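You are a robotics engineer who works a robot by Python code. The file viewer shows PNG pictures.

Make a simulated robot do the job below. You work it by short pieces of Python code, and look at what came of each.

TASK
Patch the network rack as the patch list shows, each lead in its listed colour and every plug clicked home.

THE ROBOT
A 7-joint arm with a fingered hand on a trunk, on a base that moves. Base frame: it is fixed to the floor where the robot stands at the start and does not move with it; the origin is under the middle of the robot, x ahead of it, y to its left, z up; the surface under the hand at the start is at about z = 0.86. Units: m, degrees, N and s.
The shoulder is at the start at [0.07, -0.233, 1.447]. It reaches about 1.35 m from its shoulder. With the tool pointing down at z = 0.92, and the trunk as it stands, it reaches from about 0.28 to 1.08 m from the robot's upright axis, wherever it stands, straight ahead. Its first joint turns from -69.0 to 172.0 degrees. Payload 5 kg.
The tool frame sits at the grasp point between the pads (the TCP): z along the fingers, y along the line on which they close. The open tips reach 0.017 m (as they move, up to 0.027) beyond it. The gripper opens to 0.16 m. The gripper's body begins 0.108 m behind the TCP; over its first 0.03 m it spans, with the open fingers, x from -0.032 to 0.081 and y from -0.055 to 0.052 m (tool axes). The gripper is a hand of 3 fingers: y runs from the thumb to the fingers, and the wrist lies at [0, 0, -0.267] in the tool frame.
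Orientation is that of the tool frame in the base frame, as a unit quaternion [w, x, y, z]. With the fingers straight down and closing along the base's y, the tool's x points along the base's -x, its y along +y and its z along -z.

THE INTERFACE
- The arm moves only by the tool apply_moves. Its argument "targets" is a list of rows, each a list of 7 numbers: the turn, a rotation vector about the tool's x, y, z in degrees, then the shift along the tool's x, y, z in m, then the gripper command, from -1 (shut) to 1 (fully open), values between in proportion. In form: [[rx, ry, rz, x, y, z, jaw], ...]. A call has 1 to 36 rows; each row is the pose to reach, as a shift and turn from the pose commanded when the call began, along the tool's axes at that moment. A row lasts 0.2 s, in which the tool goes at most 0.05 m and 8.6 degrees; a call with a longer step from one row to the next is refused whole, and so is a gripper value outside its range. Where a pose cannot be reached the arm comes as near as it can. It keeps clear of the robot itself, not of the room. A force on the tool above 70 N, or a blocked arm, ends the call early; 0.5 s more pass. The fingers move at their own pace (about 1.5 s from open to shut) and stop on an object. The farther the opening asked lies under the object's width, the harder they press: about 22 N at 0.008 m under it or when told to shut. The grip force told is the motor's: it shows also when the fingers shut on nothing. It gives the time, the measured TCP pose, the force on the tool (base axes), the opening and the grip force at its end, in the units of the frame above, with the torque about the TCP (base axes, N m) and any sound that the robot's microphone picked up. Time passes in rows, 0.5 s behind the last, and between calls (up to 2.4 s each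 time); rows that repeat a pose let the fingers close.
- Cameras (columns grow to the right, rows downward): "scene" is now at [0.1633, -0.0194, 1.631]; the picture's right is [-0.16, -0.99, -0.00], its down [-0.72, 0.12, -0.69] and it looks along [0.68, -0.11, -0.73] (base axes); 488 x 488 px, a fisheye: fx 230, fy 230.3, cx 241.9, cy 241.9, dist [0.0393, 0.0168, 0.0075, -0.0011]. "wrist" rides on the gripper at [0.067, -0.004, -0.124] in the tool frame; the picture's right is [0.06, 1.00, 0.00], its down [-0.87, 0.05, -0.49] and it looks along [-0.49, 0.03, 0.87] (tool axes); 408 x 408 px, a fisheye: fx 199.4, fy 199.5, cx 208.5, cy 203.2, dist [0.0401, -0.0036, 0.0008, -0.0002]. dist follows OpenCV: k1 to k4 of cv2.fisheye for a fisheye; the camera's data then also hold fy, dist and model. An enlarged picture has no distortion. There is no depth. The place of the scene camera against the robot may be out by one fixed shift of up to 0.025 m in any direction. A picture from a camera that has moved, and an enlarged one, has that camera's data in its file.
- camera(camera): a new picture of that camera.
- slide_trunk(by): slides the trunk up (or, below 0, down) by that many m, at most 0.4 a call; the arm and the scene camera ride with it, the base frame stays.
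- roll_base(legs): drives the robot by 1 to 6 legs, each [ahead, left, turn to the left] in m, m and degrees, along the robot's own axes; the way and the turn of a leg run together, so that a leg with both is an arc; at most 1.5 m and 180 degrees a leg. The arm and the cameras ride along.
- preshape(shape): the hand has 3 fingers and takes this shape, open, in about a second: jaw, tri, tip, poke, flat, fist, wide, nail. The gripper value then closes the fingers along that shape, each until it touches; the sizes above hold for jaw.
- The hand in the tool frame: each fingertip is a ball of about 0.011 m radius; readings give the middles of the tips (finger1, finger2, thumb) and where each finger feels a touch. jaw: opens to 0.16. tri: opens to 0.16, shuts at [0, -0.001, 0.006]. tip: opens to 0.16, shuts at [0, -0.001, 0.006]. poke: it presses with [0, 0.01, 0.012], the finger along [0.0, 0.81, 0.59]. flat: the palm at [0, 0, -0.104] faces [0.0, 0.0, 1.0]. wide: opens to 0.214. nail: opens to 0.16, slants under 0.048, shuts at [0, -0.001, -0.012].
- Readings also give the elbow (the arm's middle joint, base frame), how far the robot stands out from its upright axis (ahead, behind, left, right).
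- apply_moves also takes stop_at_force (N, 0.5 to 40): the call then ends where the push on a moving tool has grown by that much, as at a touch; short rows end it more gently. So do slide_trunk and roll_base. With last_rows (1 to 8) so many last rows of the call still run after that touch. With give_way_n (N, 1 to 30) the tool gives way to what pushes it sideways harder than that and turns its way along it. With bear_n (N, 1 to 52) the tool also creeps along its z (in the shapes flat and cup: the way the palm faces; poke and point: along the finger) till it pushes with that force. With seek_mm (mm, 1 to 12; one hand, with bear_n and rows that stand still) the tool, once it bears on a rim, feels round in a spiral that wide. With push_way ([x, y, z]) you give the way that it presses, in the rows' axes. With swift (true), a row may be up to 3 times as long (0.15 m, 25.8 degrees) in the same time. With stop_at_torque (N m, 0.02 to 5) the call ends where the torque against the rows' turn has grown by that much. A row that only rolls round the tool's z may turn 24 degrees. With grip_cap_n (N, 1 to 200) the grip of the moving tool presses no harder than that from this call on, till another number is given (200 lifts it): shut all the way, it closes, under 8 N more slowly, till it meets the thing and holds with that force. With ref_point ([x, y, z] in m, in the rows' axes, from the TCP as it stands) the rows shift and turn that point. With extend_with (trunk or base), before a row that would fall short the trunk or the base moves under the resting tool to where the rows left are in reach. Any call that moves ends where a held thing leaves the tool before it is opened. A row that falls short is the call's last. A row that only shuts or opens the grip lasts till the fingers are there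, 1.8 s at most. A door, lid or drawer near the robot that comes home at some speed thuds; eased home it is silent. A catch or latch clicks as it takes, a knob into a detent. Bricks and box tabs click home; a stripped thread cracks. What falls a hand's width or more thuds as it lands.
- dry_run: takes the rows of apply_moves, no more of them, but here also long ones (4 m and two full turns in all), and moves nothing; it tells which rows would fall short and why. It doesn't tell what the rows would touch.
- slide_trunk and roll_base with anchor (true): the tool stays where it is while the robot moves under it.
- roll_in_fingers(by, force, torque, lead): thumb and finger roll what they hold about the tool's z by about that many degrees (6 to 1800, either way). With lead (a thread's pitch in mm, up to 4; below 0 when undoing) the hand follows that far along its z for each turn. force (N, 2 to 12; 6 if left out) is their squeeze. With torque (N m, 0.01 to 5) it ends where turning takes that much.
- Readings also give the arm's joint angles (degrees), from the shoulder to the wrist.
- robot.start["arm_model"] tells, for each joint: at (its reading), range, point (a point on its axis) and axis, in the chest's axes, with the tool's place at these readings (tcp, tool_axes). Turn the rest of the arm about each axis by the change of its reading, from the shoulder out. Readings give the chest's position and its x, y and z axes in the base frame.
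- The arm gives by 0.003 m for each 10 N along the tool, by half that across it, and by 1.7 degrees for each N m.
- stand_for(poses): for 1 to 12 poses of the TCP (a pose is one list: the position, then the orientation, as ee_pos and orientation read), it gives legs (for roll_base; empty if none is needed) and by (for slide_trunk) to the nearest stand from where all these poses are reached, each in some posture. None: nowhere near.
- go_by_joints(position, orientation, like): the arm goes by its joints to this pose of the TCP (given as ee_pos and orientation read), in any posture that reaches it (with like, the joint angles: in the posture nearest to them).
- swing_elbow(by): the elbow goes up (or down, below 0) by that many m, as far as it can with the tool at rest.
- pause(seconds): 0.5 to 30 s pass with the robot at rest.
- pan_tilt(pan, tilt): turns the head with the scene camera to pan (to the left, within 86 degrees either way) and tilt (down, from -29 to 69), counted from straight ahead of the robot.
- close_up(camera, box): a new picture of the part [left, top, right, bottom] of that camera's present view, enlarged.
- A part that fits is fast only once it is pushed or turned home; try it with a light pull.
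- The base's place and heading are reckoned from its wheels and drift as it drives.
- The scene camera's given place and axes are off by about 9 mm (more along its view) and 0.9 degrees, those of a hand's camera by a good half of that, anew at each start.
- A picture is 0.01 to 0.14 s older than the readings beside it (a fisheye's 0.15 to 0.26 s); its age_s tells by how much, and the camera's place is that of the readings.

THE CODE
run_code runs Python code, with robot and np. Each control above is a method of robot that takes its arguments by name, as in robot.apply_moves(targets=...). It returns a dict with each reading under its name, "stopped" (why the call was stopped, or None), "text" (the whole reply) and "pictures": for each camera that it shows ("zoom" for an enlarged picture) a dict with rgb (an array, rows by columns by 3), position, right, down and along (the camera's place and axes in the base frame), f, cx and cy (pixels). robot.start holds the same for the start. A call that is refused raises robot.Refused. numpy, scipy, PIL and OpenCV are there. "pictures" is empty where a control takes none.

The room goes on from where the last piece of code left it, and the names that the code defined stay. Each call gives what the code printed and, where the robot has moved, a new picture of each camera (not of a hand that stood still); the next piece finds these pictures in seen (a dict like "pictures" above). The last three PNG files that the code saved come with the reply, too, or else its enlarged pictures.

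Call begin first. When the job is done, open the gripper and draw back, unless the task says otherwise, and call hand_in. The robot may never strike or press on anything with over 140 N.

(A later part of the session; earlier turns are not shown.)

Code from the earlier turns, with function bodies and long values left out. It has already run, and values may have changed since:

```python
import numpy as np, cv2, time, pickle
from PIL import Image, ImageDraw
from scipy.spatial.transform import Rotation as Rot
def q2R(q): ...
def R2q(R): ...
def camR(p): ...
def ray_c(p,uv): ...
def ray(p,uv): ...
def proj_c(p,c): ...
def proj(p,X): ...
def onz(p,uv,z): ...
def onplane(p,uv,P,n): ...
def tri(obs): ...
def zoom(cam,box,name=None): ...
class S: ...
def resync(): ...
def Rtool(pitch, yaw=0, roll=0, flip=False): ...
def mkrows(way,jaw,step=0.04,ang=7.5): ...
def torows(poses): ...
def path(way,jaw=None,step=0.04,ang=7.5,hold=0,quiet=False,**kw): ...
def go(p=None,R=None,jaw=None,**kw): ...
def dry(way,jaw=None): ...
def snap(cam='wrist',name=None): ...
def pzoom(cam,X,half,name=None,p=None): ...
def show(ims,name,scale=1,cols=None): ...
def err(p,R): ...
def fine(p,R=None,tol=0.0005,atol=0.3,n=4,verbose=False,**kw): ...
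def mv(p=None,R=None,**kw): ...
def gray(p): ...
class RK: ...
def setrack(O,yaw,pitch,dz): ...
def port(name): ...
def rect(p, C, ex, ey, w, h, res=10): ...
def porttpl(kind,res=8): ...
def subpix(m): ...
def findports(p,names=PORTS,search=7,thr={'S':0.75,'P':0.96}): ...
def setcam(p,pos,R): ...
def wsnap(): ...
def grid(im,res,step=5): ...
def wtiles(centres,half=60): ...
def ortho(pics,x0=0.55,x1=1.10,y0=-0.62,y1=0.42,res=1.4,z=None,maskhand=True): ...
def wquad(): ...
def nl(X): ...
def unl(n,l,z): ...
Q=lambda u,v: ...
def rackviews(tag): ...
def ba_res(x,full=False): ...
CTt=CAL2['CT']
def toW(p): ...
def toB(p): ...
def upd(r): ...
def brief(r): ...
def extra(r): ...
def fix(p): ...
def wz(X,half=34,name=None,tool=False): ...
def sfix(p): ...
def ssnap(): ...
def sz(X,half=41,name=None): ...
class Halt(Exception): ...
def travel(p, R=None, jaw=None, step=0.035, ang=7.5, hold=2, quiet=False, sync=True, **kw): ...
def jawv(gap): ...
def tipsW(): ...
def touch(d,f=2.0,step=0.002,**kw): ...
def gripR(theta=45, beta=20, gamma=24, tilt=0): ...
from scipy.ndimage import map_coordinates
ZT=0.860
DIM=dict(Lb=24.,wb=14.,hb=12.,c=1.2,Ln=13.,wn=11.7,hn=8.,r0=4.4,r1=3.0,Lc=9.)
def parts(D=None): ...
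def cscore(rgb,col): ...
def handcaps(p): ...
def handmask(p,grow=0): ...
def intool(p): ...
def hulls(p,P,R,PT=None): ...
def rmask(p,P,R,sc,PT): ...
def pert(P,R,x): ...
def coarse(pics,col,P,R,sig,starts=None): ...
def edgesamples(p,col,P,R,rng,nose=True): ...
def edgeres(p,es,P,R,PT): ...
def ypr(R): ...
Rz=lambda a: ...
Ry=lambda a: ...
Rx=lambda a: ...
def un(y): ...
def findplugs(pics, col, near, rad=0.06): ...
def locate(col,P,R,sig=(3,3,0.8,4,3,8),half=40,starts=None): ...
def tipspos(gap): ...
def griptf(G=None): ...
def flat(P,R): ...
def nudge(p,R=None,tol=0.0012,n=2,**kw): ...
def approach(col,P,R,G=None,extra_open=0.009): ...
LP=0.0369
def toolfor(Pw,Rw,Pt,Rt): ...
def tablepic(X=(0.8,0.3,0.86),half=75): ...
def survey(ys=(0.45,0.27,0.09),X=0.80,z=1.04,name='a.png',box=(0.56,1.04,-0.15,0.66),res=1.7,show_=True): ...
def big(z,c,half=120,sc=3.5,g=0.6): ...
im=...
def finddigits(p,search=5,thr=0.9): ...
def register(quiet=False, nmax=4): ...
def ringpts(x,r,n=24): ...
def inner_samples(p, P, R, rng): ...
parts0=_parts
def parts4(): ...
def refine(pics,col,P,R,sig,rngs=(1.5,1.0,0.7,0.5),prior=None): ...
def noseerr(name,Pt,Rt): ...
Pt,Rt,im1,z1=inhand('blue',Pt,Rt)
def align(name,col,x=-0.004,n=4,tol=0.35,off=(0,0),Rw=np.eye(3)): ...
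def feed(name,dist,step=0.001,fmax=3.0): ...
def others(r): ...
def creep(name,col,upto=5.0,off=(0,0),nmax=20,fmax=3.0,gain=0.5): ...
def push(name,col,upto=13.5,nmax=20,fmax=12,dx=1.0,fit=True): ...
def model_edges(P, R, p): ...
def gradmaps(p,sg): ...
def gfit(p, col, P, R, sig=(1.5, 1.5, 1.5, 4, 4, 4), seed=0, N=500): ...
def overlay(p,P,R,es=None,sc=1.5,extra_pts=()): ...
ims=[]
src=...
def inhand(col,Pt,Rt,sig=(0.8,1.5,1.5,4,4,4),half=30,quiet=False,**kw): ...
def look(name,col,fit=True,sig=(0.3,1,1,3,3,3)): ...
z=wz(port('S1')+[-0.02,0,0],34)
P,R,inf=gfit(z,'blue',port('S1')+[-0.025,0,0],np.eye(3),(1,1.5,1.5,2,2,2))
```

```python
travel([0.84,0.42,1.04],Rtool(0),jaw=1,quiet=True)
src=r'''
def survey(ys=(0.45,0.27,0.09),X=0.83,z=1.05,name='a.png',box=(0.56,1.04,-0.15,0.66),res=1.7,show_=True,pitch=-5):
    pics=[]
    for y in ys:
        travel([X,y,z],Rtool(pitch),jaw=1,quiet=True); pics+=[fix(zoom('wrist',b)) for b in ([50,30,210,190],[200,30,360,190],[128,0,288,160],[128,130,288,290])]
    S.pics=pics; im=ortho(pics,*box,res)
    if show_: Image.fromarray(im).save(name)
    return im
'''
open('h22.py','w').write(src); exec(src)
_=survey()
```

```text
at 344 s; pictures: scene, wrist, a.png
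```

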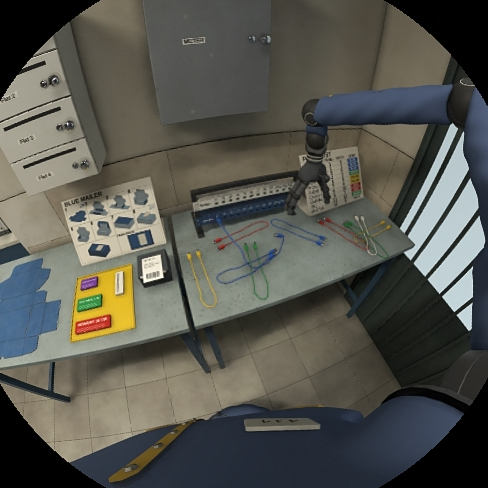

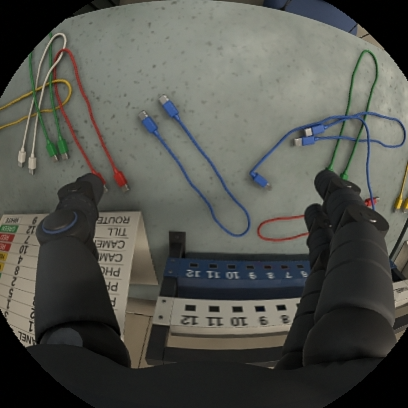

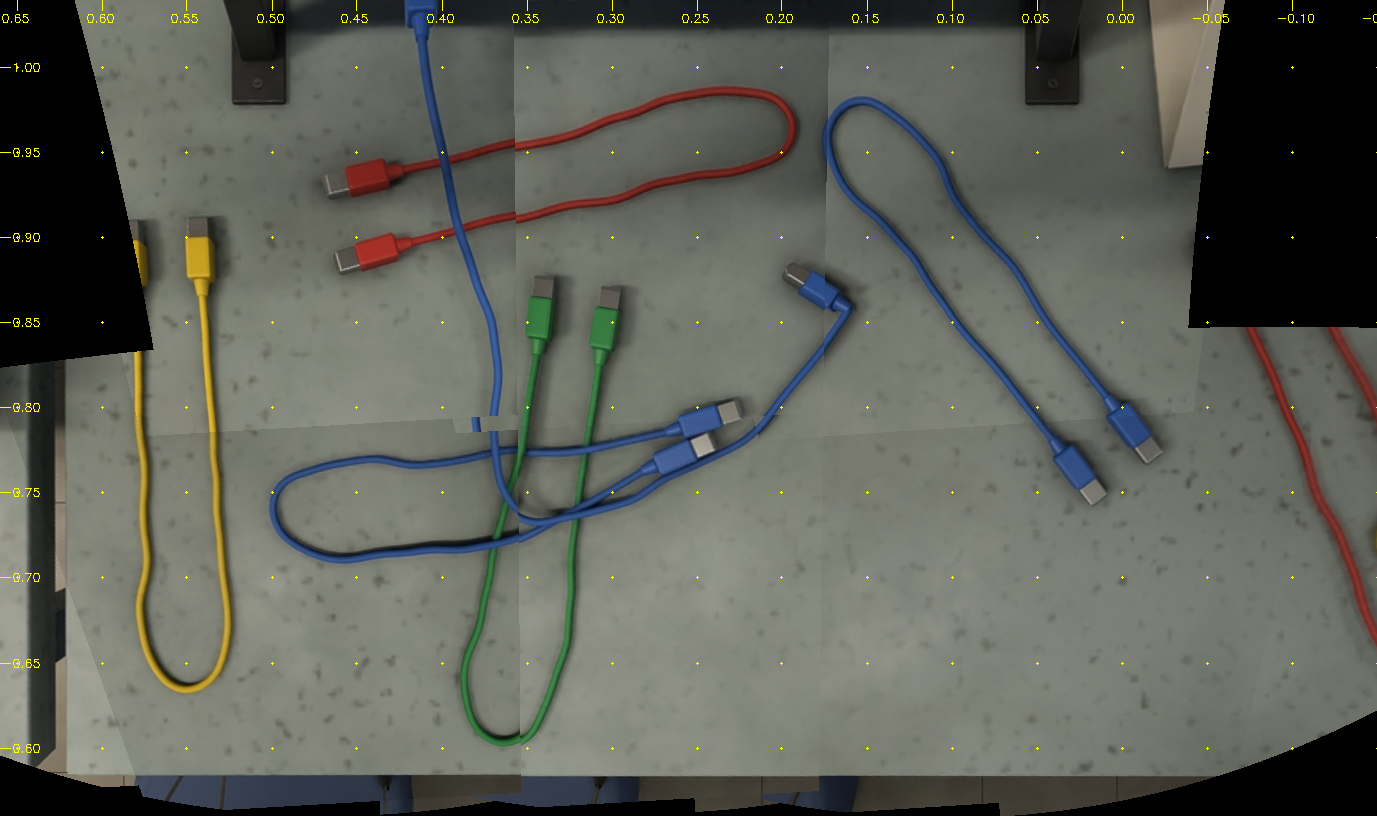

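```python
src=r'''
GW=dict(theta=45,f1=[6.0,16.5,6.3],th=[8.0,-17.8,8.3])
GC=dict(theta=55,f1=[-8.0,13.5,0.8],th=[4.5,-18.0,1.5])
def tfit(z,col,P,R,sig=(0.7,2.5,2.5,3,2,6),pre=True):
    if pre and col!='white': P,R,_=coarse([z],col,P,R,(sig[1],sig[2],sig[0],sig[3],sig[4],sig[5]))
    elif pre: P,R,_=gfit(z,col,P,R,sig)
    P,R,inf=gfit(z,col,P,R,(sig[0],1,1,2.5,min(sig[4],2),2.5)); return P,R,inf
def topview(X,yaw=0,h=0.085,gap=0.11,pitch=0,back=0.05):
    R=Rtool(pitch,yaw=yaw); p=np.array([X[0],X[1],ZT+h])+Rz(yaw)@[back,0,0]
    if S.p[2]<ZT+0.05: travel([S.p[0],S.p[1],ZT+0.06],quiet=True,hold=0)
    travel(p,R,jaw=jawv(gap),quiet=True)
def locate(col,P,R,sig=(0.7,2.5,2.5,3,2,6),half=36,pre=True):
    z=wz(P+R@[0.013,0,0],half); P2,R2,inf=tfit(z,col,np.array(P,float),R,sig,pre)
    print('plug',P2,'ypr',ypr(R2),'q %.2f n %d'%(inf['q'],inf['n'])); return P2,R2,overlay(z,P2,R2,sc=1.1)
def onheight(P,z):
    c=S.p+S.R@CTt; return c+(P-c)*(z-c[2])/(P[2]-c[2])
def hover(col,P,R,G,up=0.026):
    # returns the plug's place as seen from here, its place along its own axis taken from P
    gp,gR,gap=griptf(G); Rl=Rz(ypr(R)[0])
    if np.linalg.norm(S.p-(P+Rl@gp))>0.07 or np.degrees(Rot.from_matrix(S.R.T@Rl@gR).magnitude())>25: travel(P+Rl@gp+[0,0,up+0.02],Rl@gR,jaw=jawv(0.04),quiet=True,hold=0)
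    travel(P+Rl@gp+[0,0,up],Rl@gR,jaw=jawv(0.04),quiet=True)
    P1,R1,im=locate(col,P,R,sig=(1.0,2,2,3,2,3),half=30)
    c=S.p+S.R@CTt; ax=Rl[:,0]; P1=c+(P1-c)*((P-c)@ax)/((P1-c)@ax)
    print(' hover shift',np.round(Rl.T@(P1-P)*1000,1)); return P1,R1,im
def settle_down(col,P1,R1,G,extra=0.009,touchdown=True,up=0.003):
    gp,gR,gap=griptf(G); Rl=Rz(ypr(R1)[0]); tgt=P1+Rl@gp
    resync(); go(tgt+[0,0,0.013],Rl@gR,jaw=jawv(gap+extra),hold=2,step=0.01,quiet=True)
    r=go(tgt+[0,0,up],step=0.003,hold=2,quiet=True)
    Pt,Rt=S.R.T@(P1-S.p),S.R.T@R1
    Pt,Rt,im,z=inhand(col,Pt,Rt,sig=(0.3,2,2,3,3,3),quiet=True)
    want=tipspos(gap+extra)@gR.T+gp; have=(S.tips-Pt)@Rt; d=((want-have)[[0,2]]).mean(0)
    print(' tips',np.round(have[[0,2]]*1000,1).tolist(),'mend',np.round(d*1000,1),'F',np.round(S.F,1),others(r),'q %.2f'%S.fit['q'])
    Pw,Rw=S.p+S.R@Pt,S.R@Rt; d[0]=np.clip(d[0],-0.002,0.002); d[1]=np.clip(d[1],-0.004,0.004)
    if touchdown:
        r=go(S.cp+Rl@[d[0],d[1],0],hold=1,quiet=True)
        for i in range(8):
            r=go(S.cp+[0,0,-0.0013],hold=2,quiet=True)
            if S.F[2]>1.5: break
    else: r=go(S.cp+Rl@np.clip(d,-0.006,0.004),hold=2,quiet=True)
    S.Pt,S.Rt,im,z=inhand(col,S.R.T@(Pw-S.p),S.R.T@Rw,sig=(0.3,2,2,3,3,3)); print(' F',np.round(S.F,1),extra_(r))
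    return im
extra_=extra
def close_weak(col,lift=0.022,cap=5):
    r=go(S.cp+[0,0,-0.001],jaw=jawv(0.002),hold=3,grip_cap_n=cap,quiet=True); print(' shut',brief(r))
    r=go(S.cp+[0,0,lift],step=0.007,hold=2,quiet=True); print(' lifted',brief(r),extra(r))
    S.Pt,S.Rt,im,z=inhand(col,S.Pt,S.Rt,sig=(0.5,2,2,4,4,4)); return im
def held(): 
    t=[l for l in extra(S.r) if l.startswith('touch')]
    return bool(t) and not t[0].startswith('touch: [-') and not t[0].endswith('-]')
def carry(Pw,Rw,step=0.012,ang=5,**kw):
    p,R=toolfor(Pw,Rw,S.Pt,S.Rt); return travel(p,R,step=step,ang=ang,quiet=True,**kw)
def plugW(): return S.p+S.R@S.Pt,S.R@S.Rt
'''
open('h23.py','w').write(src); exec(src)
topview([0.845,0.32],0)
PA,RA,ia=locate('green',np.array([0.836,0.306,0.866]),Rz(-9)); PB,RB,ib=locate('green',np.array([0.84,0.343,0.866]),Rz(-6))
PA=onheight(PA,ZT+0.0065); PB=onheight(PB,ZT+0.0065); print(PA,PB)
P1,R1,ih=hover('green',PA,RA,GW)
i2=settle_down('green',P1,R1,GW)
show([ia,ib,ih,i2],'a.png',1,4)
```

```text
plug [0.8355 0.3056 0.8656] ypr [-10.4   1.3  -2. ] q 0.60 n 198
plug [0.8416 0.3427 0.8658] ypr [-6.2  0.4  2.2] q 0.64 n 194
[0.8355 0.3057 0.8665] [0.8416 0.3426 0.8665]
plug [0.8336 0.3078 0.8662] ypr [-9.3 -0.1  0.9] q 0.54 n 185
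 hover shift [ 0.   1.4 -1.9]
 tips [[9.5, 19.5, 9.7], [7.3, -23.0, 10.4]] mend [-1.4  1.1 -2.8] F [-0.3  0.3  0.4] [] q 0.56
plug W [0.8356 0.3051 0.8658] ypr [-9.5 -0.8  1. ] q 0.55 n 165 
 tips in plug [[7.7, 21.0, 8.4], [28.2, 10.9, 27.9], [5.8, -20.2, 10.9]]
 F [ 0.3 -0.3  3.2] ['touch: [-, -, [0.0066, -0.0228, 0.0184]]']
at 355 s; pictures: scene, wrist
```

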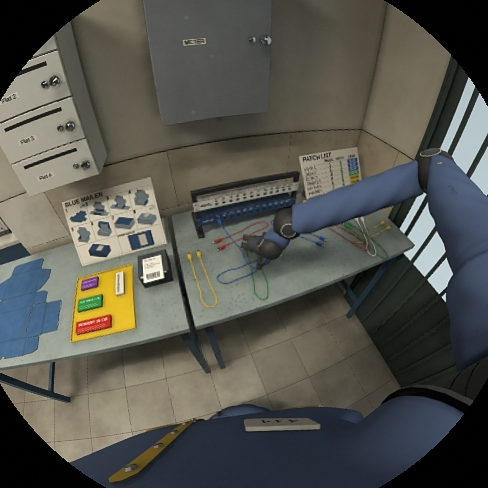

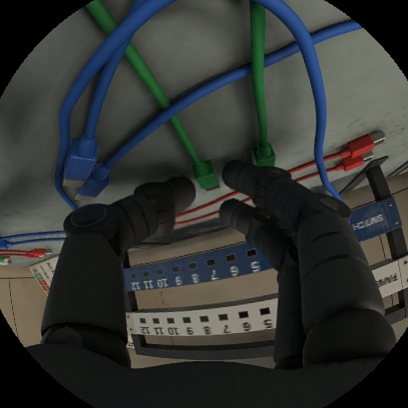

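```python
src=r'''
def turn_about(X,axis,deg,**kw):
    Q=Rot.from_rotvec(np.radians(deg)*np.array(axis,float)).as_matrix(); return go(X+Q@(S.cp-X),Q@S.cR,**kw)
GW=dict(theta=50,f1=[6.0,16.5,5.2],th=[8.0,-17.8,9.6])
'''
open('h24.py','w').write(src); exec(src)
Pw,Rw=plugW()
r=turn_about(tipsW()[2],Rw[:,0],-3.5,hold=2)
S.Pt,S.Rt=S.R.T@(Pw-S.p),S.R.T@Rw
i3=close_weak('green')
show([i2,i3],'a.png')
```

```text
p=[0.8442 0.304  0.8839] F=[-0.6 -0.3  7.6] M=[ 0.18 -0.04 -0.02] gap=0.0179 g=0.0 elbY=-0.02 stop=None ['touch: [[0.0208, 0.0179, 0.0165], -, -]']
 shut p=[0.845  0.3053 0.8853] F=[-0.4  1.7 12.2] M=[ 0.27 -0.05  0.05] gap=0.0043 g=5.4 elbY=-0.03 stop=None
p=[0.8438 0.3042 0.8982] F=[-0.4 -0.1  0.6] M=[ 0.02 -0.01  0.01] gap=0.0002 g=3.8 elbY=-0.03 stop=stopped in row 5: the held thing left the tool; the commanded pose is now the measured one []
 lifted p=[0.8438 0.3042 0.8982] F=[-0.4 -0.1  0.6] M=[ 0.02 -0.01  0.01] gap=0.0002 g=3.8 elbY=-0.03 stop=stopped in row 5: the held thing left the tool; the commanded pose is now the measured one []
plug W [0.835  0.3074 0.8786] ypr [-8.3  3.7 -0. ] q 0.22 n 94 
 tips in plug [[6.6, 13.5, 8.0], [22.5, 0.9, 29.4], [9.0, -8.8, 16.1]]
at 358 s; pictures: scene, wrist, a.png
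```

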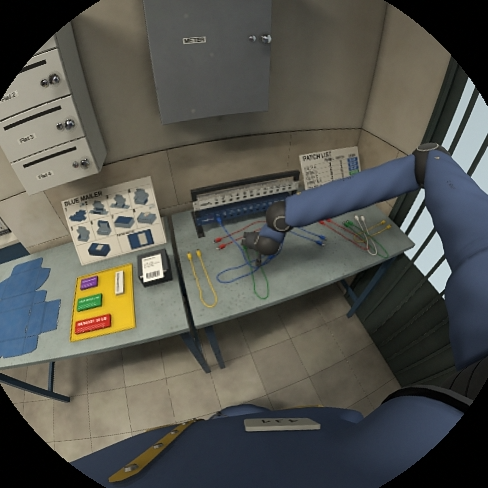

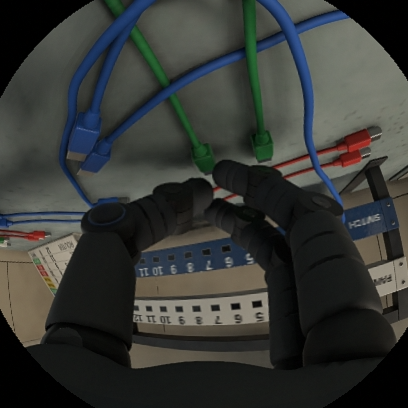

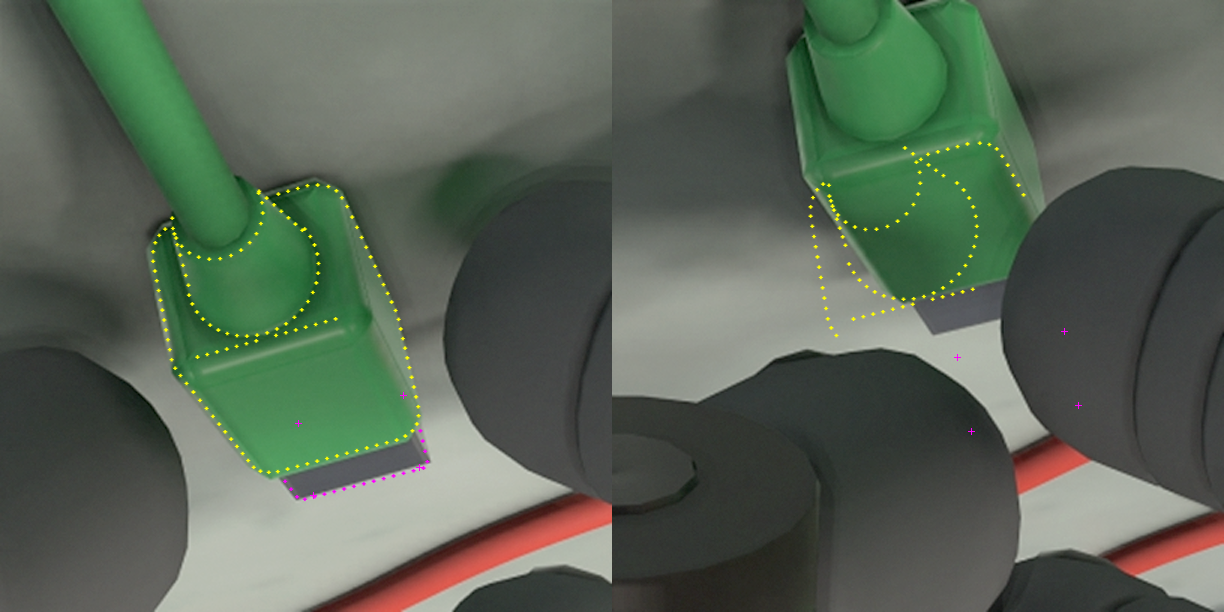

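```python
GW=dict(theta=55,f1=[5.0,16.5,6.5],th=[7.0,-17.8,8.3])
go(jaw=jawv(0.03),hold=1,quiet=True)
P1,R1,ih=hover('green',PA,RA,GW)
i2=settle_down('green',P1,R1,GW,extra=0.008)
r=go(S.cp+[0,0,-0.0012],jaw=jawv(0.0125),hold=2,grip_cap_n=5); print(S.tips)
S.Pt,S.Rt,i3,z=inhand('green',S.Pt,S.Rt,sig=(0.3,2,2,3,3,3))
show([ih,i2,i3],'a.png')
```

```text
plug [0.8352 0.3065 0.8663] ypr [-8.6 -0.5 -0. ] q 0.55 n 174
 hover shift [-0.   0.7 -0.4]
 tips [[7.4, 19.1, 9.1], [6.6, -23.4, 9.1]] mend [-1.   1.5 -1.7] F [-0.3  0.1  0.2] [] q 0.56
plug W [0.8354 0.3066 0.8642] ypr [-8.4 -1.8  1.2] q 0.58 n 154 
 tips in plug [[6.0, 21.3, 7.4], [22.2, 12.6, 30.0], [3.8, -19.6, 8.7]]
 F [-0.2 -0.8  1.8] ['touch: [-, -, [0.0067, -0.0226, 0.0183]]']
p=[0.8408 0.3053 0.8821] F=[ 0.6 -0.4  3. ] M=[ 0.05 -0.02  0.01] gap=0.0156 g=5.5 elbY=-0.06 stop=None ['touch: [[0.0206, 0.0153, 0.0176], -, -]']
[[ 0.0148  0.0168  0.0055]
 [-0.0151  0.0148  0.0057]
 [ 0.0005 -0.017   0.0031]]
plug W [0.8371 0.3091 0.8656] ypr [-6.  -1.8  0.6] q 0.59 n 135 
 tips in plug [[5.1, 17.9, 7.0], [21.0, 4.5, 28.6], [2.6, -18.7, 9.1]]
at 366 s; pictures: scene, wrist, a.png
```

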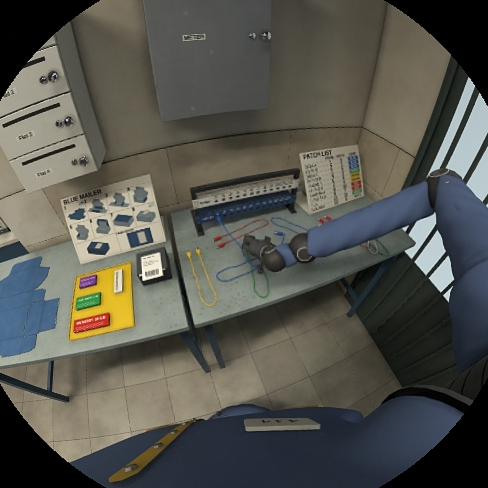

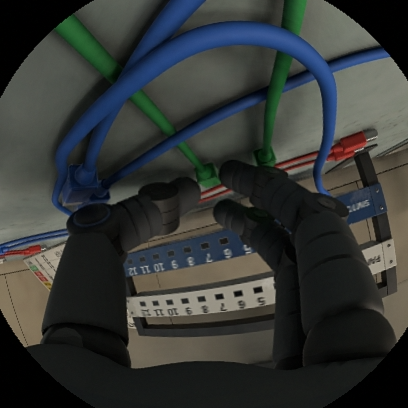

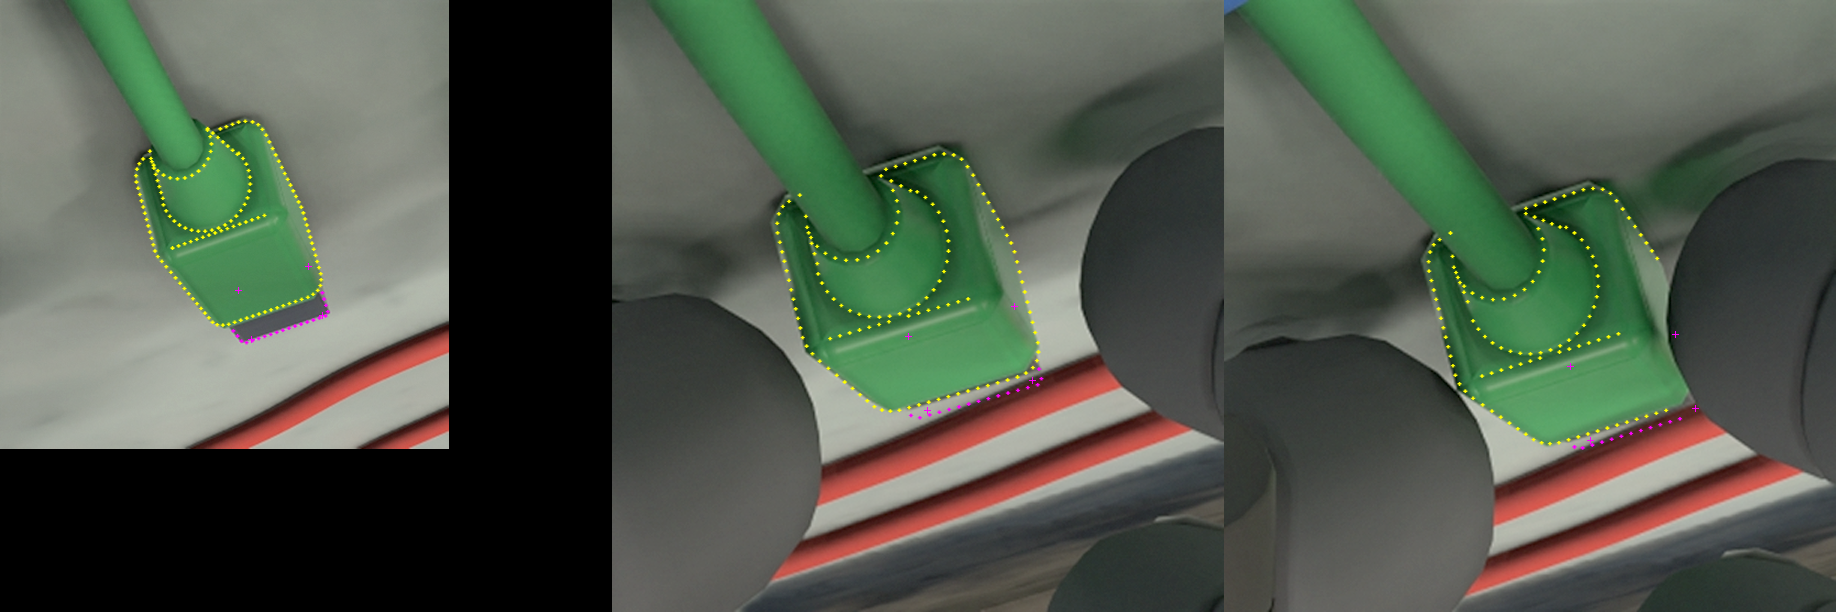

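```python
zcal=[(z,S.R.copy())]
r=go(jaw=jawv(0.003),hold=3,grip_cap_n=5); print(S.tips)
r=go(S.cp+[0,0,0.022],step=0.007,hold=2); print(S.tips)
S.Pt,S.Rt,i3,z=inhand('green',S.Pt,S.Rt,sig=(0.5,2,2,4,4,4))
show([i3],'a.png')
```

```text
p=[0.8406 0.3056 0.8823] F=[0.4 0.7 3.4] M=[ 0.12 -0.05  0.  ] gap=0.0102 g=4.6 elbY=-0.06 stop=None ['touch: [[0.0189, 0.013, 0.0145], -, [0.0062, -0.0061, 0.005]]']
[[ 0.0146  0.0156  0.0058]
 [-0.0156  0.0119  0.0051]
 [ 0.     -0.0138  0.0042]]
p=[0.8416 0.3054 0.9013] F=[ 0.2 -0.2 -0.1] M=[ 0.   -0.01  0.03] gap=0.0074 g=2.9 elbY=-0.07 stop=None ['touch: [[0.0121, 0.0059, 0.0063], -, [0.0066, -0.0071, 0.0058]]']
[[ 0.0147  0.0149  0.0064]
 [-0.0154  0.0112  0.0066]
 [ 0.0003 -0.0151  0.0038]]
plug W [0.8377 0.3089 0.8837] ypr [-4.2 -6.1 -0.1] q 0.61 n 119 
 tips in plug [[6.6, 16.1, 6.8], [23.3, 0.4, 26.6], [4.2, -17.0, 10.0]]
at 369 s; pictures: scene, wrist, a.png
```

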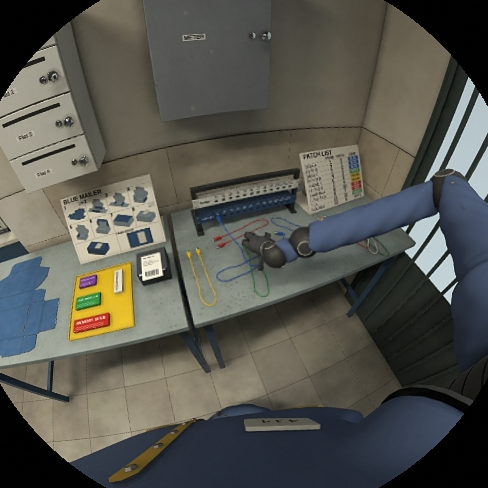

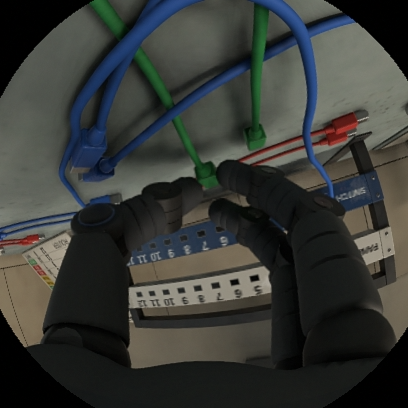

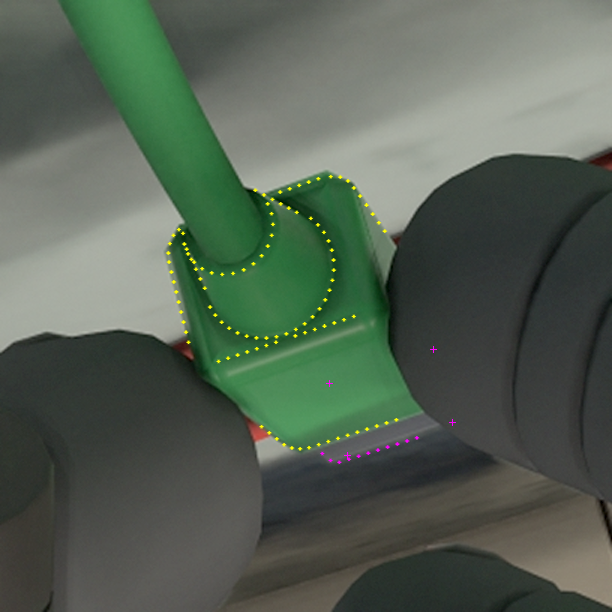

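```python
src=r'''
def stack(col,colB,PB,RB,fwd=0.001,yaw=None,check=True):
    Rl=Rz(ypr(RB)[0]); Rw=Rl if yaw is None else Rz(yaw); ctr=PB+Rl@[0.012,0,0]; ims=[]
    top=ctr-Rw@[0.012-fwd,0,0]+[0,0,0.012]
    carry(top+[0,0,0.012],Rw)
    if not held(): raise Halt('plug lost')
    S.Pt,S.Rt,im,z=inhand(col,S.Pt,S.Rt,sig=(0.3,2,2,4,4,4)); ims.append(im)
    if check:
        z=wz(PB+Rl@[0.008,0,0],34); P1,R1,inf=gfit(z,colB,PB,RB,(0.5,1.5,1.5,2,1,2)); ims.append(overlay(z,P1,R1,sc=1.1))
        c=S.p+S.R@CTt; ax=Rl[:,0]; P1=c+(P1-c)*((PB-c)@ax)/((P1-c)@ax); print(' pedestal shift',np.round(Rl.T@(P1-PB)*1000,1),'q %.2f'%inf['q'])
        if inf['q']>0.25 and np.linalg.norm(P1-PB)<0.005: top=top+(P1-PB)
    p,R=toolfor(top+[0,0,0.002],Rw,S.Pt,S.Rt); resync(); r=go(p,R,step=0.004,ang=3,hold=2,quiet=True)
    for i in range(6):
        r=go(S.cp+[0,0,-0.0013],hold=2,quiet=True)
        if S.F[2]>0.9: break
    print(' down',i,brief(r)); S.Pt,S.Rt,im,z=inhand(col,S.Pt,S.Rt,sig=(0.3,1,1,3,3,3)); ims.append(im); Pw,Rw2=plugW()
    go(jaw=jawv(0.018),hold=2,quiet=True); go(S.cp+[0,0,0.03],step=0.008,hold=0,quiet=True)
    return Pw,Rw2,ims
'''
open('h25.py','w').write(src); exec(src)
Pw,Rw,ims=stack('green','green',PB,RB,fwd=0.002)
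topview(Pw+Rw@[0.012,0,0],ypr(Rw)[0]+10,pitch=10)
Pw[2]=ZT+0.0185
P,R,im=locate('green',Pw,Rz(ypr(Rw)[0]),sig=(0.7,3,3,3,3,10))
show(ims[1:]+[im],'a.png')
```

```text
p=[0.8472 0.3328 0.909 ] F=[0.  0.7 0.8] M=[-0.02  0.    0.02] gap=0.0000 g=4.1 elbY=-0.05 stop=stopped in row 4: the held thing left the tool; the commanded pose is now the measured one []
Traceback (most recent call last):
  File "code62", line 22, in <module>
    Pw,Rw,ims=stack('green','green',PB,RB,fwd=0.002)
              ~~~~~^^^^^^^^^^^^^^^^^^^^^^^^^^^^^^^^^
Halt: stopped in row 4: the held thing left the tool; the commanded pose is now the measured one
at 370 s; pictures: scene, wrist
```

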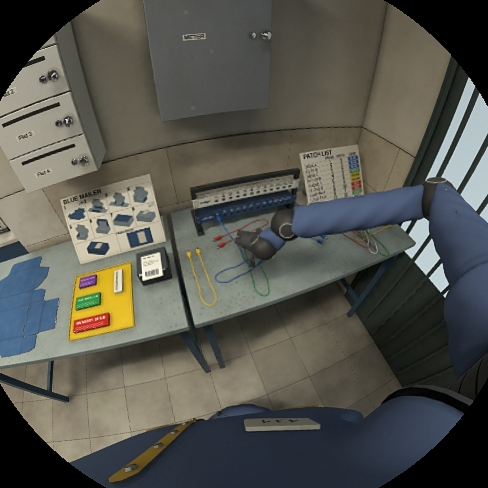

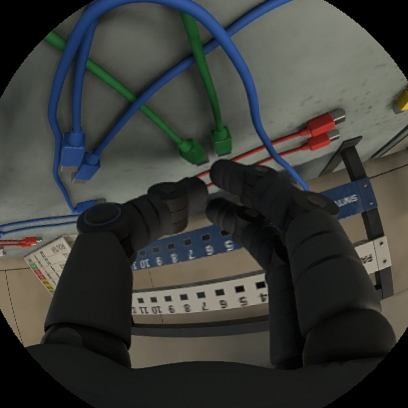

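```python
travel(S.p+[0,0,0.05],jaw=0,quiet=True)
_=survey(ys=(0.33,0.17),X=0.85,z=1.0,box=(0.68,1.0,-0.03,0.47),res=2.8,pitch=0)
```

```text
at 375 s; pictures: scene, wrist, a.png
```

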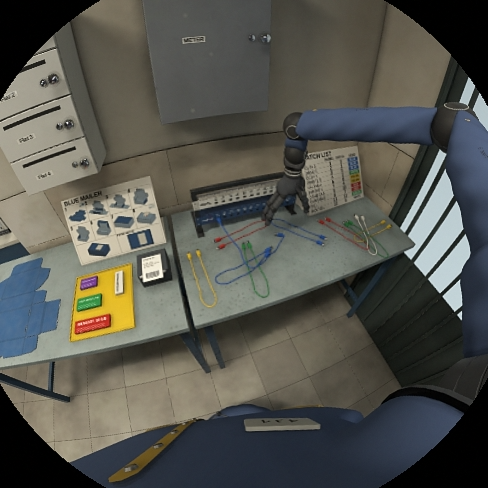

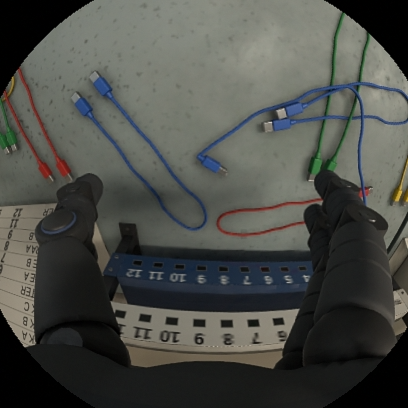

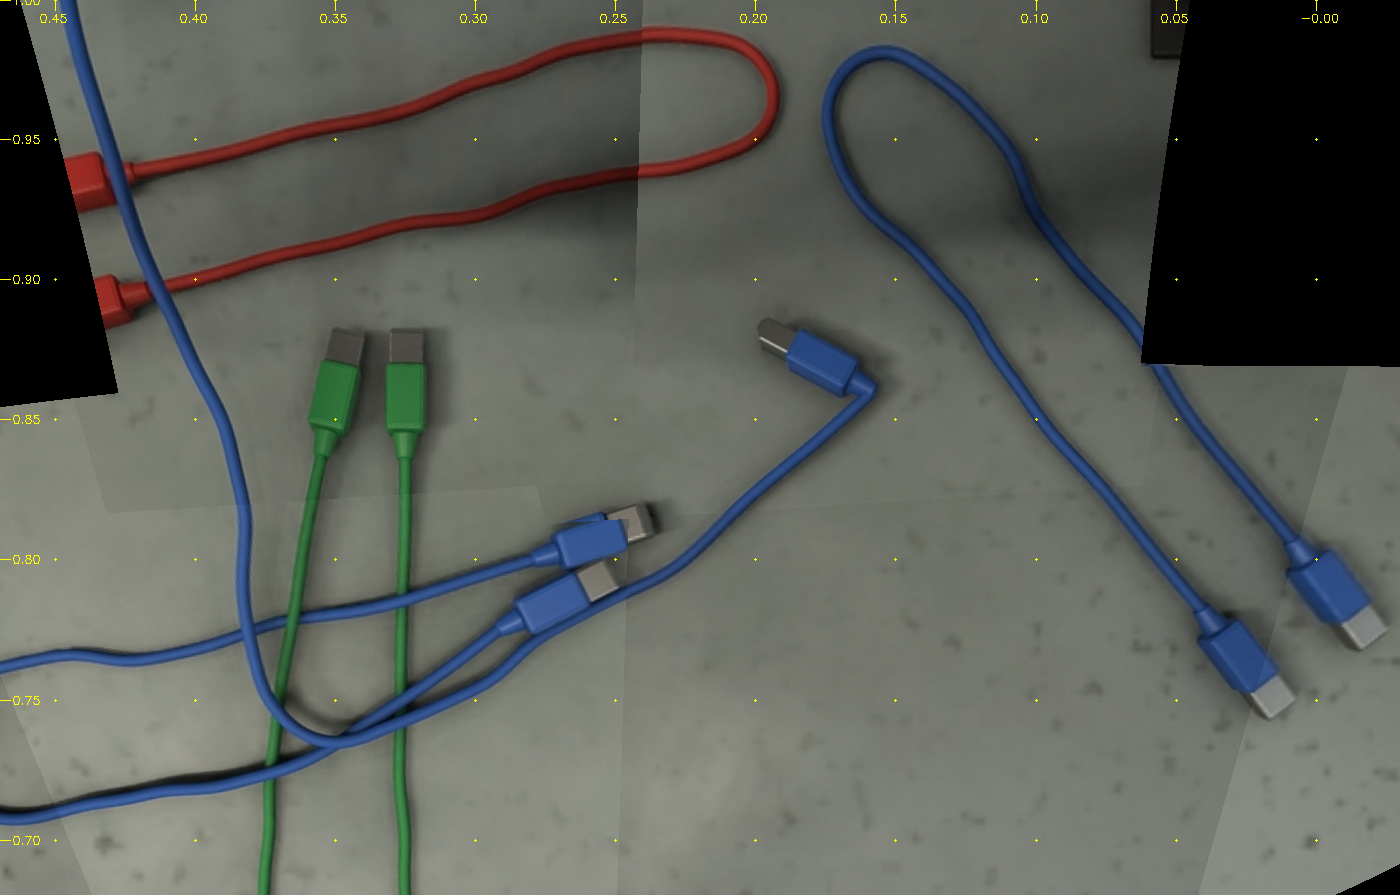

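```python
src=r'''
def tipgoto(X,R,k=0,gap=0.03,**kw):
    return travel(np.array(X)-R@tipspos(gap)[k],R,jaw=jawv(gap),quiet=True,**kw)
def down_touch(n=10,f=1.2,step=0.0015):
    for i in range(n):
        r=go(S.cp+[0,0,-step],hold=2,quiet=True)
        if S.F[2]>f: return True
    return False
'''
open('h26.py','w').write(src); exec(src)
Rs=Rx(-4)@gripR(45,3,24,-3)
tipgoto([0.826,0.340,0.91],Rs); nudge(np.array([0.826,0.340,0.895])-Rs@tipspos(0.03)[0],Rs); print(tipsW())
a=wz([0.005,0,0.01],70,tool=True)
go(S.cp+[0,0,-0.018],step=0.004,hold=1); print(down_touch(5),tipsW(),extra(S.r))
b=wz([0.005,0,0.01],70,tool=True)
go(S.cp+[0,-0.024,0.001],step=0.004,hold=1)
c=wz([0.005,0,0.01],70,tool=True)
go(S.cp+[0,0.004,0.03],step=0.01,hold=0)
topview([0.855,0.32],0); d=wz([0.85,0.32,ZT],60)
show([a,b,c,d],'a.png')
```

```text
[[0.828  0.3397 0.8935]
 [0.8483 0.3306 0.9149]
 [0.8244 0.2848 0.8943]]
p=[0.8248 0.311  0.8862] F=[-0.9  0.   0.4] M=[-0.02  0.01 -0.05] gap=0.0308 g=0.0 elbY=-0.06 stop=None []
True [[0.8254 0.3401 0.8728]
 [0.8456 0.3309 0.8942]
 [0.8216 0.2852 0.8736]] ['touch: [[0.0208, 0.0243, 0.0181], -, -]']
p=[0.8258 0.2881 0.8825] F=[-0.4  1.3  1.7] M=[ 0.05 -0.01  0.02] gap=0.0310 g=0.1 elbY=-0.08 stop=None ['touch: [[0.0213, 0.024, 0.0185], -, [0.0117, -0.0366, -0.0038]]']
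p=[0.8262 0.2925 0.9122] F=[-0.6  0.9 -0.2] M=[-0.01  0.01 -0.01] gap=0.0311 g=0.1 elbY=-0.08 stop=None []
at 388 s; pictures: scene, wrist, a.png
```

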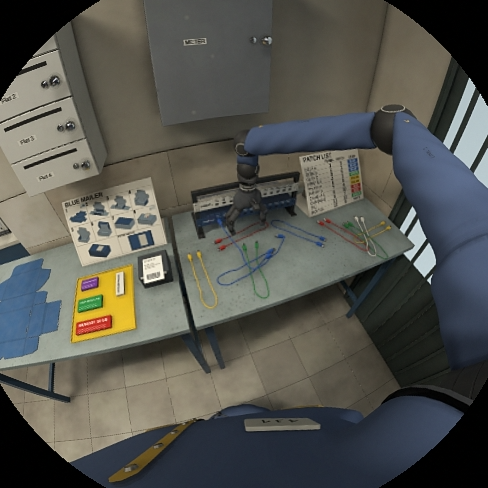

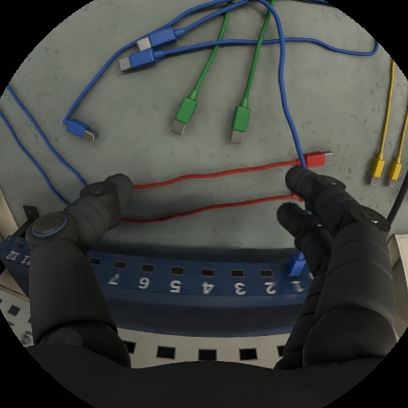

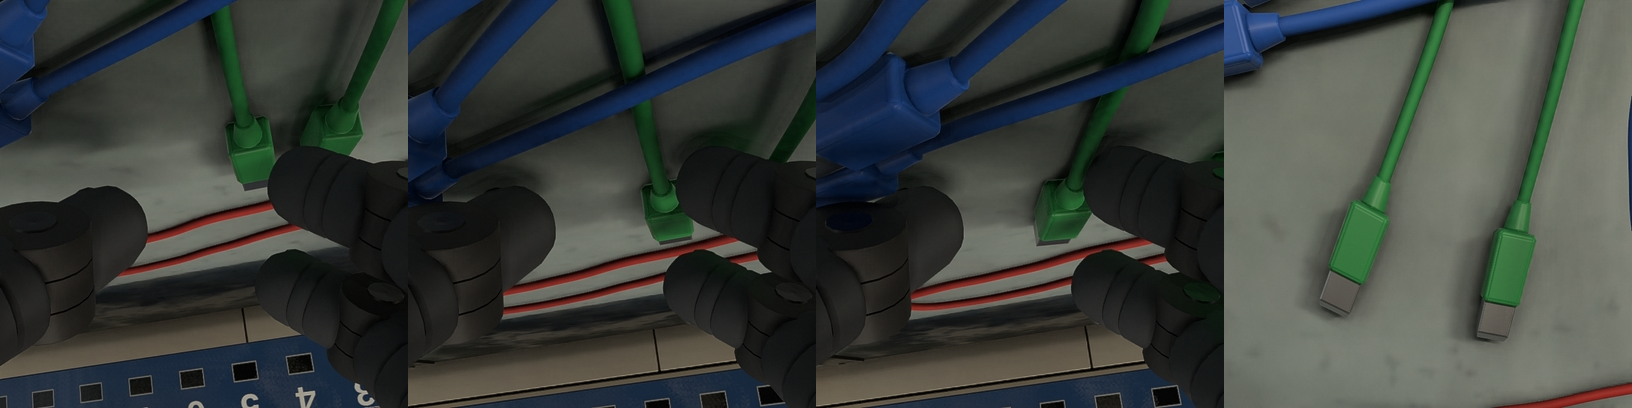

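```python
src=r'''
def find1(col,near,rad=0.05,half=80,yaw=None):
    z=wz([near[0],near[1],ZT],half); c=findplugs(z,col,near,rad); P,y=c[0]
    if yaw is not None and abs((y-yaw+180)%360-180)>90: P=P+Rz(y)@[0.022,0,0]; y+=180
    P,R,im=locate(col,P,Rz(y)); return onheight(P,ZT+0.0065),R,im
def tvec(r=None):
    import re
    t=[l for l in extra(r or S.r) if l.startswith('touch')]
    if not t: return [None]*3
    return eval(re.sub(r'-(?=[,\]])','None',t[0][7:]))
def phis():
    t=tvec(); Rw=S.R; out=[]
    for k in (0,2):
        if t[k] is None: out.append(None); continue
        v=Rw@(np.array(t[k])-S.tips[k]); out.append(int(np.degrees(np.arcsin(-v[2]/np.linalg.norm(v)))))
    return out
'''
open('h27.py','w').write(src); exec(src)
PA,RA,ia=find1('green',[0.855,0.30]); PB,RB,ib=find1('green',[0.86,0.348])
GW=dict(theta=52,f1=[6.0,16.5,6.8],th=[8.0,-17.8,8.3])
P1,R1,ih=hover('green',PA,RA,GW)
i2=settle_down('green',P1,R1,GW,extra=0.008)
r=go(S.cp+[0,0,-0.0012],jaw=jawv(0.002),hold=3,grip_cap_n=16); print(S.tips)
r=go(S.cp+[0,0,0.015],step=0.007,hold=2); print(S.tips,phis())
S.Pt,S.Rt,i3,z=inhand('green',S.Pt,S.Rt,sig=(0.5,2,2,4,4,4))
r=upd(robot.pause(seconds=3)); print(brief(r),phis())
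S.Pt,S.Rt,i4,z=inhand('green',S.Pt,S.Rt,sig=(0.3,2,2,4,4,4))
show([i2,i3,i4],'a.png')
```

```text
plug [0.8406 0.3012 0.8649] ypr [-22.4   1.1  -2.5] q 0.58 n 197
plug [0.8445 0.3513 0.8655] ypr [-6.5 -0.1  2.6] q 0.63 n 201
plug [0.841  0.3019 0.867 ] ypr [-22.2   0.5  -1. ] q 0.53 n 176
 hover shift [-0.   0.8  0.6]
 tips [[8.4, 20.1, 10.6], [7.0, -22.0, 9.5]] mend [-0.7  0.3 -2.5] F [ 0.4  0.  -0.1] [] q 0.56
plug W [0.8408 0.3022 0.8663] ypr [-22.3  -0.   -0.5] q 0.54 n 154 
 tips in plug [[8.4, 19.8, 8.8], [26.0, 7.7, 29.8], [7.0, -22.3, 7.6]]
 F [-1.1 -0.2  4.2] ['touch: [-, -, [0.0073, -0.0215, 0.0189]]']
p=[0.8462 0.2956 0.8833] F=[0.  0.8 7. ] M=[ 0.16 -0.08  0.02] gap=0.0042 g=16.0 elbY=0.00 stop=None ['touch: [[0.0162, 0.0119, 0.0123], -, [0.0035, -0.0029, 0.005]]']
[[ 0.0152  0.0161  0.0062]
 [-0.0148  0.0031  0.0034]
 [-0.0001 -0.0099  0.0027]]
p=[0.8475 0.2954 0.8939] F=[-0.2  0.2  0.1] M=[0.01 0.   0.01] gap=0.0029 g=6.9 elbY=0.00 stop=None ['touch: [[0.0126, 0.0068, 0.0073], -, [0.0059, -0.006, 0.0066]]']
[[ 0.0156  0.0134  0.007 ]
 [-0.0147  0.0052  0.0039]
 [-0.0008 -0.0127  0.0059]] [0, 20]
plug W [0.8418 0.3014 0.8777] ypr [-18.9  -0.1  -7.4] q 0.53 n 104 
 tips in plug [[7.7, 13.9, 6.4], [20.0, -8.3, 25.2], [9.1, -16.9, 7.1]]
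p=[0.8475 0.2957 0.894 ] F=[-0.2  0.3 -0.4] M=[ 0.    0.02 -0.02] gap=0.0016 g=7.6 elbY=0.00 stop=None [3, 12]
plug W [0.8419 0.3018 0.8776] ypr [-21.   -0.9  -9.4] q 0.54 n 110 
 tips in plug [[8.1, 14.4, 8.0], [20.5, -8.7, 24.9], [9.7, -17.1, 6.6]]
at 403 s; pictures: scene, wrist, a.png
```

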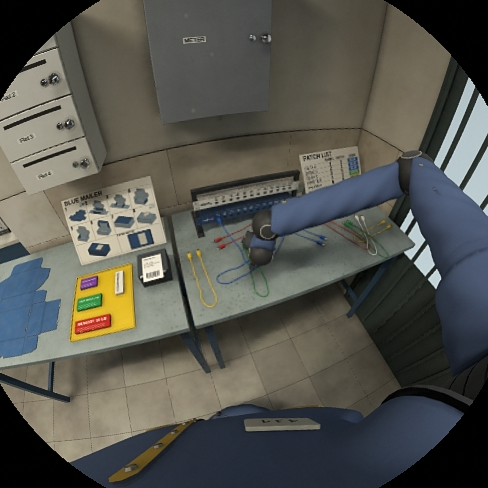

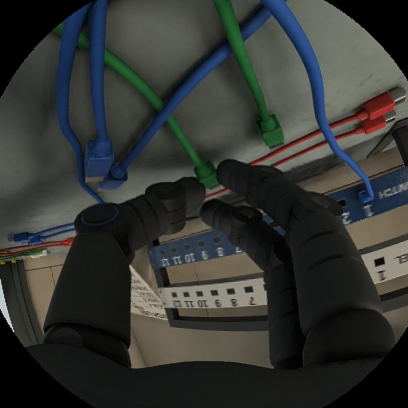

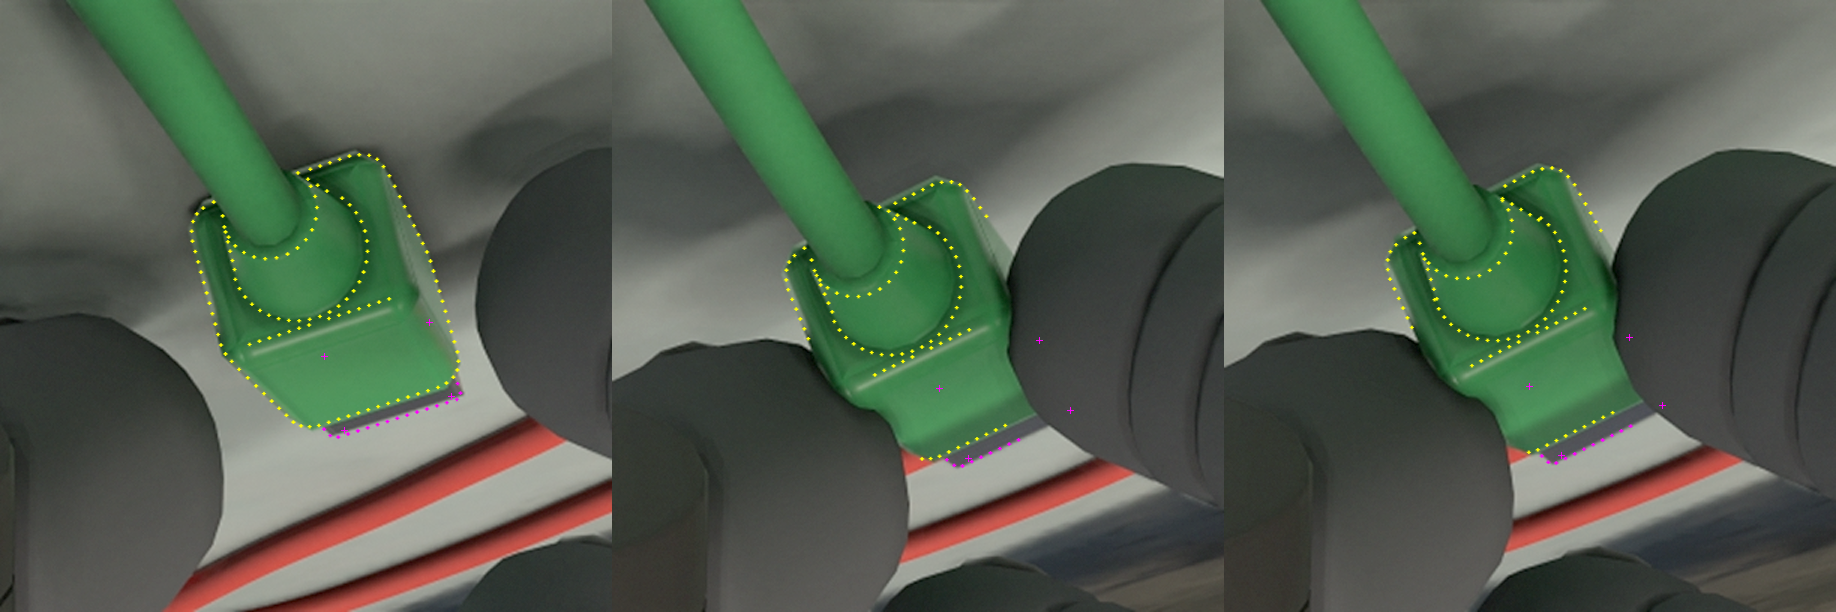

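```python
Pw,Rw,ims=stack('green','green',PB,RB,fwd=0.001,yaw=-8)
topview(Pw+Rw@[0.012,0,0],ypr(Rw)[0]+10,pitch=10)
Pw[2]=ZT+0.0185
P,R,im=locate('green',Pw,Rz(ypr(Rw)[0]),sig=(0.7,3,3,3,3,10))
show(ims[1:]+[im],'a.png')
```

```text
p=[0.8509 0.3445 0.9087] F=[0.5 0.5 0.2] M=[-0.02 -0.02  0.03] gap=0.0000 g=10.4 elbY=-0.03 stop=stopped in row 7: the held thing left the tool; the commanded pose is now the measured one []
Traceback (most recent call last):
  File "code66", line 2, in <module>
    Pw,Rw,ims=stack('green','green',PB,RB,fwd=0.001,yaw=-8)
              ~~~~~^^^^^^^^^^^^^^^^^^^^^^^^^^^^^^^^^^^^^^^^
Halt: stopped in row 7: the held thing left the tool; the commanded pose is now the measured one
at 405 s; pictures: scene, wrist
```

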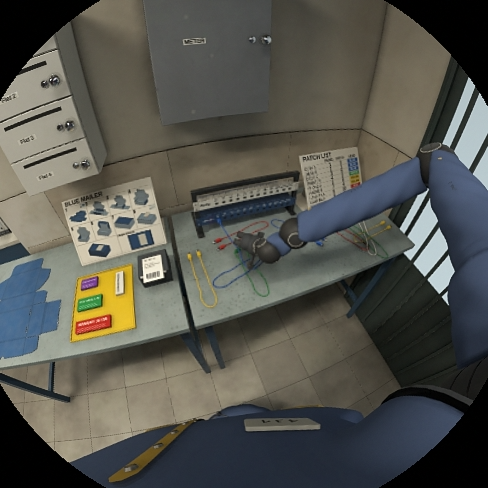

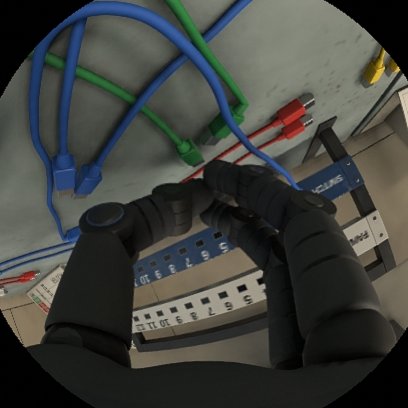

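```python
travel(S.p+[0,0,0.05],jaw=0,quiet=True)
travel([0.70,0.14,0.93],Rtool(0),quiet=True)
r=upd(robot.preshape(shape='nail')); S.jaw=1
go(jaw=jawv(0.018),hold=2,quiet=True); print(S.tips)
travel([0.68,0.14,0.872],quiet=True)
for i in range(14):
    r=go(S.cp+[0,0,-0.0015],hold=2,quiet=True)
    if S.F[2]>0.8: print(np.round(S.F,1),np.round((tipsW()[:,2]-ZT)*1000,1),[None if t is None else np.round((np.array(t)-c)*1000,1).tolist() for t,c in zip(tvec(),S.tips)])
    if S.F[2]>8: break
a=wz([0,0,-0.01],70,tool=True); b=sz(S.p+[0,0,0.02],41); show([a,b],'a.png',1.6)
r=go(S.cp+[0,0,0.04],hold=0,quiet=True)
```

```text
[[ 0.0152  0.0209 -0.0122]
 [-0.0155  0.02   -0.0128]
 [-0.0002 -0.0219 -0.0132]]
[-0.7 -0.3  3.1] [11.2 10.5 12.2] [[-0.1, -2.0, 10.5], [0.7, -0.5, 9.5], [-0.3, 0.4, 11.1]]
[-0.9  0.7  7.4] [11.5 10.8 12.1] [[-0.6, -3.6, 11.0], [1.1, -1.6, 10.5], [-0.2, 0.7, 11.8]]
[-2.   0.4 11.5] [ 9.9  9.6 11.5] [[-0.3, -1.3, 10.7], [0.3, -1.9, 9.4], [0.0, 0.1, 11.5]]
at 425 s; pictures: scene, wrist, a.png
```

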